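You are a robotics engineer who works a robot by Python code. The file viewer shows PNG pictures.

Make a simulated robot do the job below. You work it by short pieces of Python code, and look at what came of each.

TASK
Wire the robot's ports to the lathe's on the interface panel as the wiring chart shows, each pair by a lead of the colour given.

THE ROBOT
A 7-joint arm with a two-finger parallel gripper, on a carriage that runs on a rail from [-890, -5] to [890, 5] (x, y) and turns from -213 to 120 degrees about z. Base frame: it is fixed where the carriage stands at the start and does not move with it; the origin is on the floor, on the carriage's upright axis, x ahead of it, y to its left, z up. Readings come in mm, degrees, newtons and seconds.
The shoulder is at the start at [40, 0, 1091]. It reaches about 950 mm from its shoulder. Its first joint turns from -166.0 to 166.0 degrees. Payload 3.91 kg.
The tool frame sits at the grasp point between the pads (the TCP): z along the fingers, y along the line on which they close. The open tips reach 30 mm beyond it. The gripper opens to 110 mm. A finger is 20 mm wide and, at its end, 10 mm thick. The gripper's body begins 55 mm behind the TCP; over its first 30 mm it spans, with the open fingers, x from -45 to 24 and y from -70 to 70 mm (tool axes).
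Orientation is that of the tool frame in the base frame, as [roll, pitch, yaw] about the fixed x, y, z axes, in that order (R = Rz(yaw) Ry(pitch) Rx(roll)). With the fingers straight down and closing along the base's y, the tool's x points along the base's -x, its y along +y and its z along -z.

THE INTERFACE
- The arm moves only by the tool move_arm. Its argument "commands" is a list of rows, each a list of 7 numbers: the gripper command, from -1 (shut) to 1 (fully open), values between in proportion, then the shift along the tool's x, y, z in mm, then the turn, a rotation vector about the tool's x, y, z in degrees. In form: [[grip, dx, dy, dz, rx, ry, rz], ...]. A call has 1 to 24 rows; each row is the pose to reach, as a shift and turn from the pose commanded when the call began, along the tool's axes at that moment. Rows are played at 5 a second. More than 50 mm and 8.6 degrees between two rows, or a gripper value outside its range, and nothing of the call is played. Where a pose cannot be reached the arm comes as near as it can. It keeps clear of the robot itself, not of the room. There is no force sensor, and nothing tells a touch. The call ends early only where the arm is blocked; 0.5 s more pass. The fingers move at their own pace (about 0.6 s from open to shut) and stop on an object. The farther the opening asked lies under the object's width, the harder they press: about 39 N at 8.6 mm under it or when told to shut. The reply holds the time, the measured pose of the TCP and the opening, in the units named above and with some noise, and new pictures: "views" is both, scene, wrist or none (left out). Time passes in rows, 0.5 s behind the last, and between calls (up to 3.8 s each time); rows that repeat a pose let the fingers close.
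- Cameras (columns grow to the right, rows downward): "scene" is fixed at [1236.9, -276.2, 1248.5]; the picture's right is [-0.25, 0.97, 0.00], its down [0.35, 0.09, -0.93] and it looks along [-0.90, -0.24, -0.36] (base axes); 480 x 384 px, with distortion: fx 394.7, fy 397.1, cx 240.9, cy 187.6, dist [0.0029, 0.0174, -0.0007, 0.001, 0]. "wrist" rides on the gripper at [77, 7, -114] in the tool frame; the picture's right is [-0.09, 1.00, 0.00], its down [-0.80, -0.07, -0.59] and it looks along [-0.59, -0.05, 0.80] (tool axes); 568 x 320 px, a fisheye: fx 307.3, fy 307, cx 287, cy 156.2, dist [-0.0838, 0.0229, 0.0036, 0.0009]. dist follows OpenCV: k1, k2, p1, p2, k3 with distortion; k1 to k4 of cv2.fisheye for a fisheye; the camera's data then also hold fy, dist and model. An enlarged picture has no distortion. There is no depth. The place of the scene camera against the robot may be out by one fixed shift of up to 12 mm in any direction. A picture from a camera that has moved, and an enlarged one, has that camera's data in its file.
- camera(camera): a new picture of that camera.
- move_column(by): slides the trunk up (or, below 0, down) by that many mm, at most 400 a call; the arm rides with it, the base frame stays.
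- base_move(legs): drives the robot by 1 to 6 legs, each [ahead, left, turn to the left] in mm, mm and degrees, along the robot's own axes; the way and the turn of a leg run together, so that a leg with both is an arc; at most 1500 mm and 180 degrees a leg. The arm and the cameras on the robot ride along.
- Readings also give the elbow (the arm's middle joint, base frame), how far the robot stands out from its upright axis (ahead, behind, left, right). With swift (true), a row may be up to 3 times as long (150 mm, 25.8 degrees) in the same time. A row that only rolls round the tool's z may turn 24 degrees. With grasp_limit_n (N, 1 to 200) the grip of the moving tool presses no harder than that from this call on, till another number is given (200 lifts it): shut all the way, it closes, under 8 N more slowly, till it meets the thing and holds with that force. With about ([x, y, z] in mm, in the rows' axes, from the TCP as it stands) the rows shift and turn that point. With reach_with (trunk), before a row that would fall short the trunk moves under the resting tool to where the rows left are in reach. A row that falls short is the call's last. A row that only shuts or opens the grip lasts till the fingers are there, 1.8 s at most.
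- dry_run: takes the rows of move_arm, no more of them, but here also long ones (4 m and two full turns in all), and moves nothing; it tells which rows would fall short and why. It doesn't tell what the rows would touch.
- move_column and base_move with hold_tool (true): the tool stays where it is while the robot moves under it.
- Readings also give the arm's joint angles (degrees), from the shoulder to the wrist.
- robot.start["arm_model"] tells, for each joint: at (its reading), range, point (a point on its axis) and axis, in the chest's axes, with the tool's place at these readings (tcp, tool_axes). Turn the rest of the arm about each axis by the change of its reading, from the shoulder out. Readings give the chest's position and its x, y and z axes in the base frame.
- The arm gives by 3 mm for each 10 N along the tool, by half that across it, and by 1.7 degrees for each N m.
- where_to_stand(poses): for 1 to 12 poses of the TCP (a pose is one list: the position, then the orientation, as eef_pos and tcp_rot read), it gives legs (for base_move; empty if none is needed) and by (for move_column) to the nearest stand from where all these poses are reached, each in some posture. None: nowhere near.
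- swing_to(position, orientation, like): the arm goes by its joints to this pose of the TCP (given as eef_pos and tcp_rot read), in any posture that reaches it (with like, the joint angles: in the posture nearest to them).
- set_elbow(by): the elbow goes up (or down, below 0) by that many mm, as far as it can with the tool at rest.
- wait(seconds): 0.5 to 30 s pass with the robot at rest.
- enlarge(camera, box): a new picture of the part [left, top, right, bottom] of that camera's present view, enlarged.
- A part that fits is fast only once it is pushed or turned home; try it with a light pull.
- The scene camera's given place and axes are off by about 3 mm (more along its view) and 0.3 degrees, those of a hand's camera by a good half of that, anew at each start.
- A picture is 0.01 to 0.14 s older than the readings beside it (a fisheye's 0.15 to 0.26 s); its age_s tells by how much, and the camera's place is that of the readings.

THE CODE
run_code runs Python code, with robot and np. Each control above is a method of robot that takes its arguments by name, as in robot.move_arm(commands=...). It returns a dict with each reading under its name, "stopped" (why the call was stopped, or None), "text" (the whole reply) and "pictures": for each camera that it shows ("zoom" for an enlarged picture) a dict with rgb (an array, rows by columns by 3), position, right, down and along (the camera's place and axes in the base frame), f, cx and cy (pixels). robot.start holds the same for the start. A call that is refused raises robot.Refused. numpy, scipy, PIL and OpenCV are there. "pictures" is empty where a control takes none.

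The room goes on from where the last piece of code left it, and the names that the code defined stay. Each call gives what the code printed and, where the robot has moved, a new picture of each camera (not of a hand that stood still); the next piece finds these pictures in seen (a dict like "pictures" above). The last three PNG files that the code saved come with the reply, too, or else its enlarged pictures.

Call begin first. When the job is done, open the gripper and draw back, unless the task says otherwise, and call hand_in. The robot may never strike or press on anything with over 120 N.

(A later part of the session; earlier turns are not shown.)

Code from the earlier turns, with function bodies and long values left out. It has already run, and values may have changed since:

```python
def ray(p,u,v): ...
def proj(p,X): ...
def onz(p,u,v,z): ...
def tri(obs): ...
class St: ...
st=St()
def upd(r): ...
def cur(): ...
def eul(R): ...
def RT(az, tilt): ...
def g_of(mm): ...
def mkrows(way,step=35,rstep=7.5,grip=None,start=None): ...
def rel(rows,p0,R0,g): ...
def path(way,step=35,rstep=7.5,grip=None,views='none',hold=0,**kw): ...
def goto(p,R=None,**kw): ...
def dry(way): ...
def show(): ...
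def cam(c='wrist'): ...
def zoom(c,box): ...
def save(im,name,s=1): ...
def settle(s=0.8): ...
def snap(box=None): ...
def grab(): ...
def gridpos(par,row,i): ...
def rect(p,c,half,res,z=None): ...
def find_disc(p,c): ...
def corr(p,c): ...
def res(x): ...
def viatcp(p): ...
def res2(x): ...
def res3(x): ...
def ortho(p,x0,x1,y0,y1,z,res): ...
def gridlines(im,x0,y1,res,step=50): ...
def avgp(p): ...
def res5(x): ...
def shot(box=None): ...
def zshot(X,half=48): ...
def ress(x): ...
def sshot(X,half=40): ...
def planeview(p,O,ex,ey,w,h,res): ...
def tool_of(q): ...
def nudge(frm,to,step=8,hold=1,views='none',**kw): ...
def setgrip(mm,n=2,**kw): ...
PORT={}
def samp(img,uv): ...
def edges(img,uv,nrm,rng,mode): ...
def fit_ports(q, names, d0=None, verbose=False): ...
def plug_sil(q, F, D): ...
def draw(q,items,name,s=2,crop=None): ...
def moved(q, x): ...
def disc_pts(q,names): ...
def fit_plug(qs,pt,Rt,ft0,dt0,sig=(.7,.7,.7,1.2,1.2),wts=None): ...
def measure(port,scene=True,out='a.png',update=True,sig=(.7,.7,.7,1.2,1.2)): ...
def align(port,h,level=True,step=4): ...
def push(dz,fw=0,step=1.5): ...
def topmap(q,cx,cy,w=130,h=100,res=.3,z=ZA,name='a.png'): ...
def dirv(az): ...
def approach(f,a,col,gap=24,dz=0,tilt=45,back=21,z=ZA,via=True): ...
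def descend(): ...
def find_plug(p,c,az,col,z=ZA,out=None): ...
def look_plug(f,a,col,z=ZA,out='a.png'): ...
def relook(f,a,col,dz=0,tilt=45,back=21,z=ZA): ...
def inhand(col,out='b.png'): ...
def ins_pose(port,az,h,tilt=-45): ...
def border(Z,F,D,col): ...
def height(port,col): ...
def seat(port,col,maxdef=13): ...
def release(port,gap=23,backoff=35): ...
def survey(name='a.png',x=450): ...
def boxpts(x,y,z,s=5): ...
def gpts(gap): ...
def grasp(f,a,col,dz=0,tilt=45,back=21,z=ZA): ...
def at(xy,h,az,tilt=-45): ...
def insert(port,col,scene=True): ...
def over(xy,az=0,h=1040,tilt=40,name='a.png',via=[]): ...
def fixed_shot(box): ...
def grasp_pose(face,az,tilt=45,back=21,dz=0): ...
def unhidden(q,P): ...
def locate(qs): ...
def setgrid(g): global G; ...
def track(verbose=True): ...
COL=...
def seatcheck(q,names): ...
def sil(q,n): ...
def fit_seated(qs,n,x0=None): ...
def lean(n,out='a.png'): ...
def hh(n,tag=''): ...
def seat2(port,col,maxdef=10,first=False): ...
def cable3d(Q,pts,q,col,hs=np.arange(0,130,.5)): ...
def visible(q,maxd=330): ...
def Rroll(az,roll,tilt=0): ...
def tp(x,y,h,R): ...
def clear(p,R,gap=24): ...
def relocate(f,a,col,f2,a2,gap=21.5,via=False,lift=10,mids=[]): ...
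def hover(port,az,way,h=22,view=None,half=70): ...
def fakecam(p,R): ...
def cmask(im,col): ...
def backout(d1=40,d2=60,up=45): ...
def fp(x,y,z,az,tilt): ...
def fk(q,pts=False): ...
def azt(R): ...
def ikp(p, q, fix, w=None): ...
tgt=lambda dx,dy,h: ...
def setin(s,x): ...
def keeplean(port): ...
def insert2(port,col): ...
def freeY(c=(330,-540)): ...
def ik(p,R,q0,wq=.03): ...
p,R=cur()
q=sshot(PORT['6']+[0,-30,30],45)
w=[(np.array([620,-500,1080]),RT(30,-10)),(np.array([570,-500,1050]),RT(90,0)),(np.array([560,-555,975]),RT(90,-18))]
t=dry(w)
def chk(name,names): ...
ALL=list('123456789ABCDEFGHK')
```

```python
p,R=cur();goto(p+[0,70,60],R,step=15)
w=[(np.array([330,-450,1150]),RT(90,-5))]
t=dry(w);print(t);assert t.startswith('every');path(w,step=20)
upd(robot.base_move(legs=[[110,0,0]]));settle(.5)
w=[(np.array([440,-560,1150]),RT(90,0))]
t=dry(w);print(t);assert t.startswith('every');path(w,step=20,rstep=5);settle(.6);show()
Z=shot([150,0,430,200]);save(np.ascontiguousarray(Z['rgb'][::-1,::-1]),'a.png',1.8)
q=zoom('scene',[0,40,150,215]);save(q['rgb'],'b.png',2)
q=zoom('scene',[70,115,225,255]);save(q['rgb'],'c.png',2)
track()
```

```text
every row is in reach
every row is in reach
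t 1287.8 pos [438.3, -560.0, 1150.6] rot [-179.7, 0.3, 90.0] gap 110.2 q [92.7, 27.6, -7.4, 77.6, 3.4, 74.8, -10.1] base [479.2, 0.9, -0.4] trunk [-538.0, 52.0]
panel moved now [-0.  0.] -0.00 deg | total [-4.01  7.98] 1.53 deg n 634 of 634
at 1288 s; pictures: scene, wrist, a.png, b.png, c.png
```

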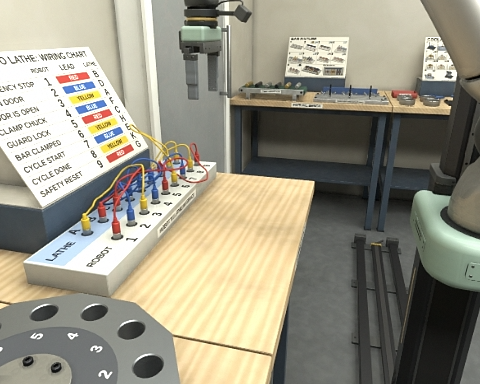

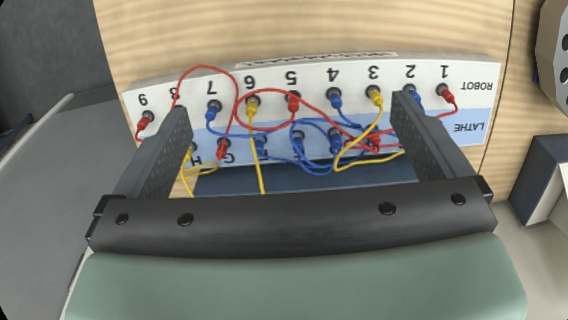

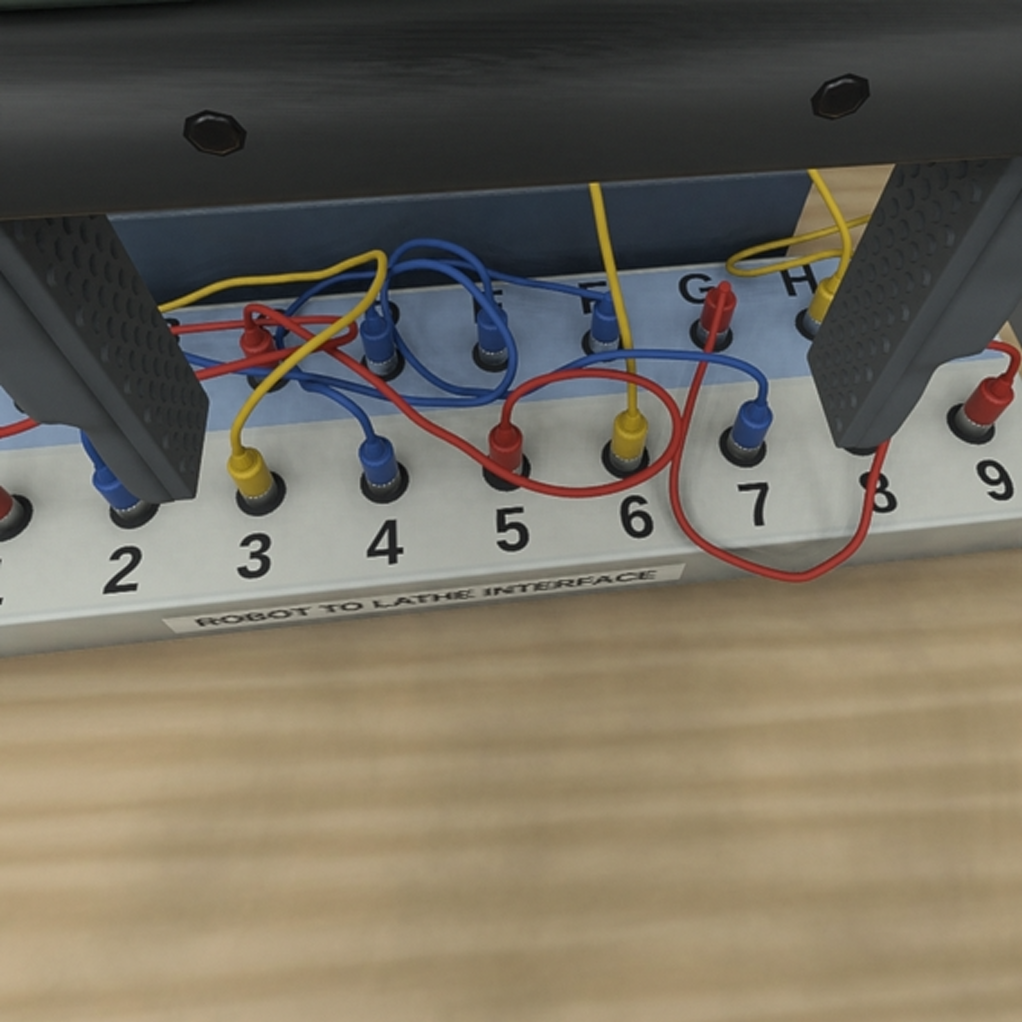

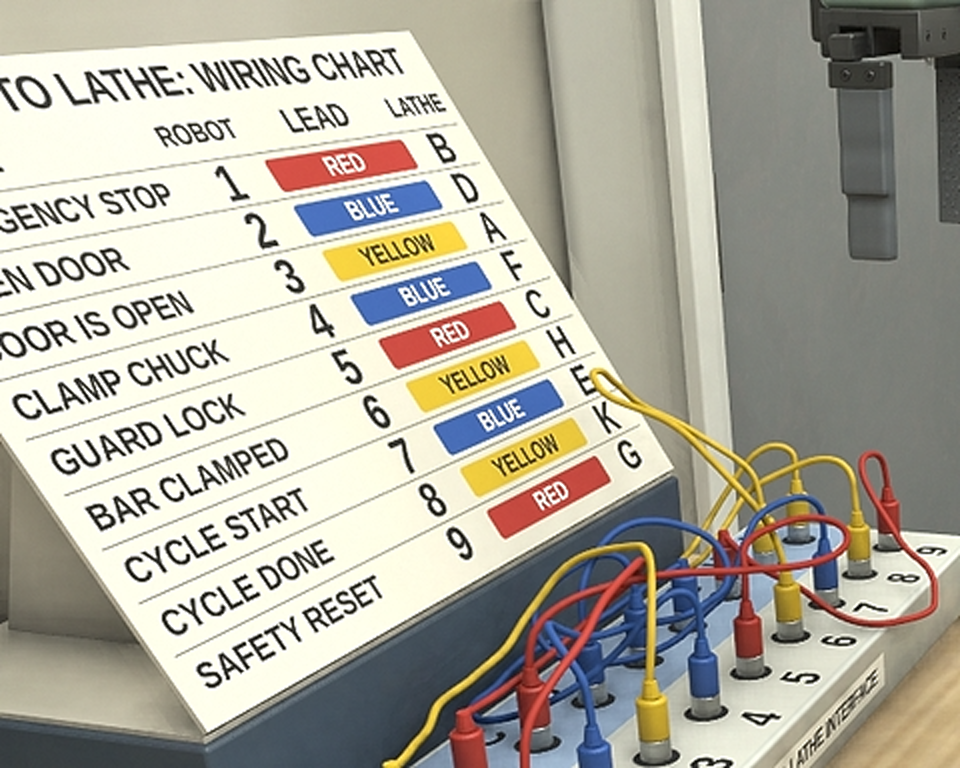

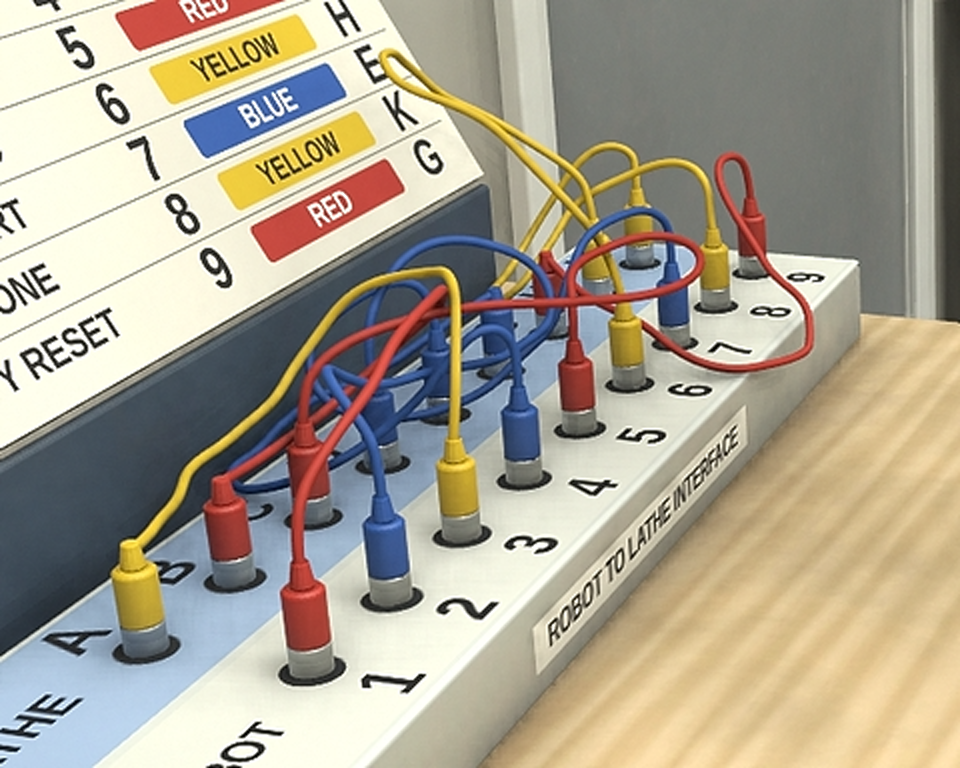

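```python
p,R=cur();goto(np.array([440,-400,1160]),R,step=20);settle(10);show()
track()
q=sshot(PORT['2']+[0,-30,30],60);print(seatcheck(q,['1','2','3','4','A','B','C']))
q=sshot(PORT['6']+[0,-30,30],45);print(seatcheck(q,['5','6','7','8','9','D','K']))
q=zoom('scene',[70,115,225,255]);save(q['rgb'],'c.png',2)
```

```text
t 1300.1 pos [441.9, -399.1, 1160.6] rot [-179.7, 0.3, 90.0] gap 110.2 q [90.8, 3.5, -10.2, 109.2, 0.6, 67.0, -11.1] base [479.2, 0.9, -0.4] trunk [-538.0, 52.0]
panel moved now [-0. -0.] 0.00 deg | total [-4.01  7.98] 1.53 deg n 634 of 634
{'1': 0.75, '2': 0.7, '3': 0.5, '4': 0.55, 'A': 0.4, 'B': 0.7, 'C': 0.5}
{'5': 0.55, '6': 0.5, '7': 0.5, '8': 0.55, '9': 0.25, 'D': 0.7, 'K': 0.85}
at 1300 s; pictures: scene, wrist, c.png
```

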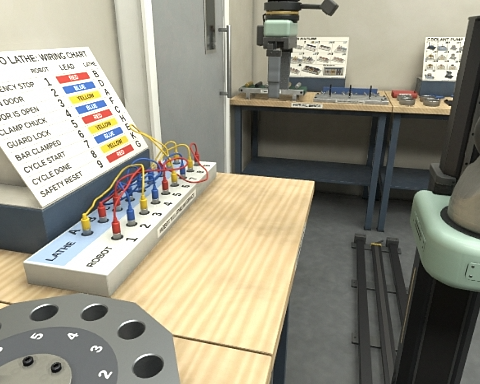

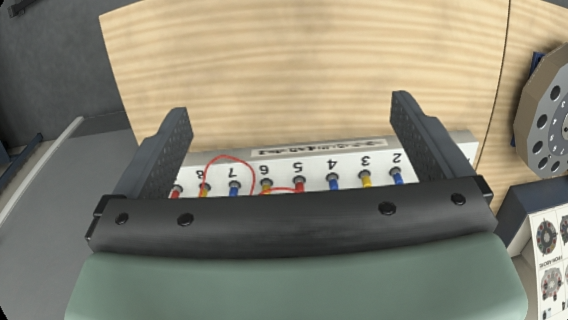

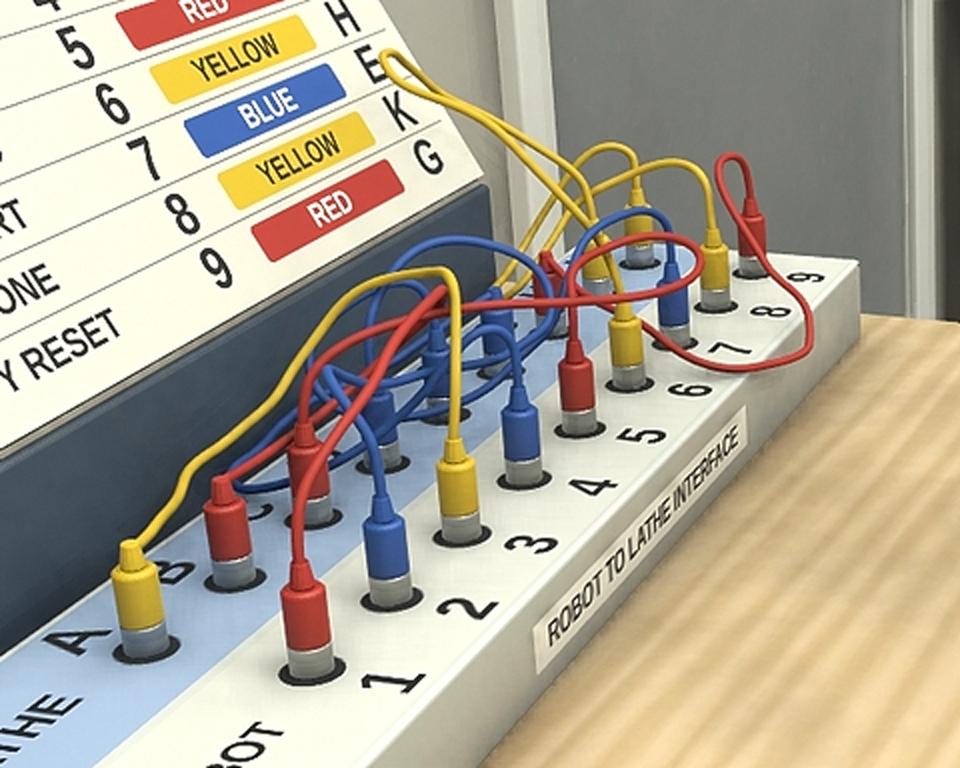

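Request:
hand_in()

```text
Handed in.
```

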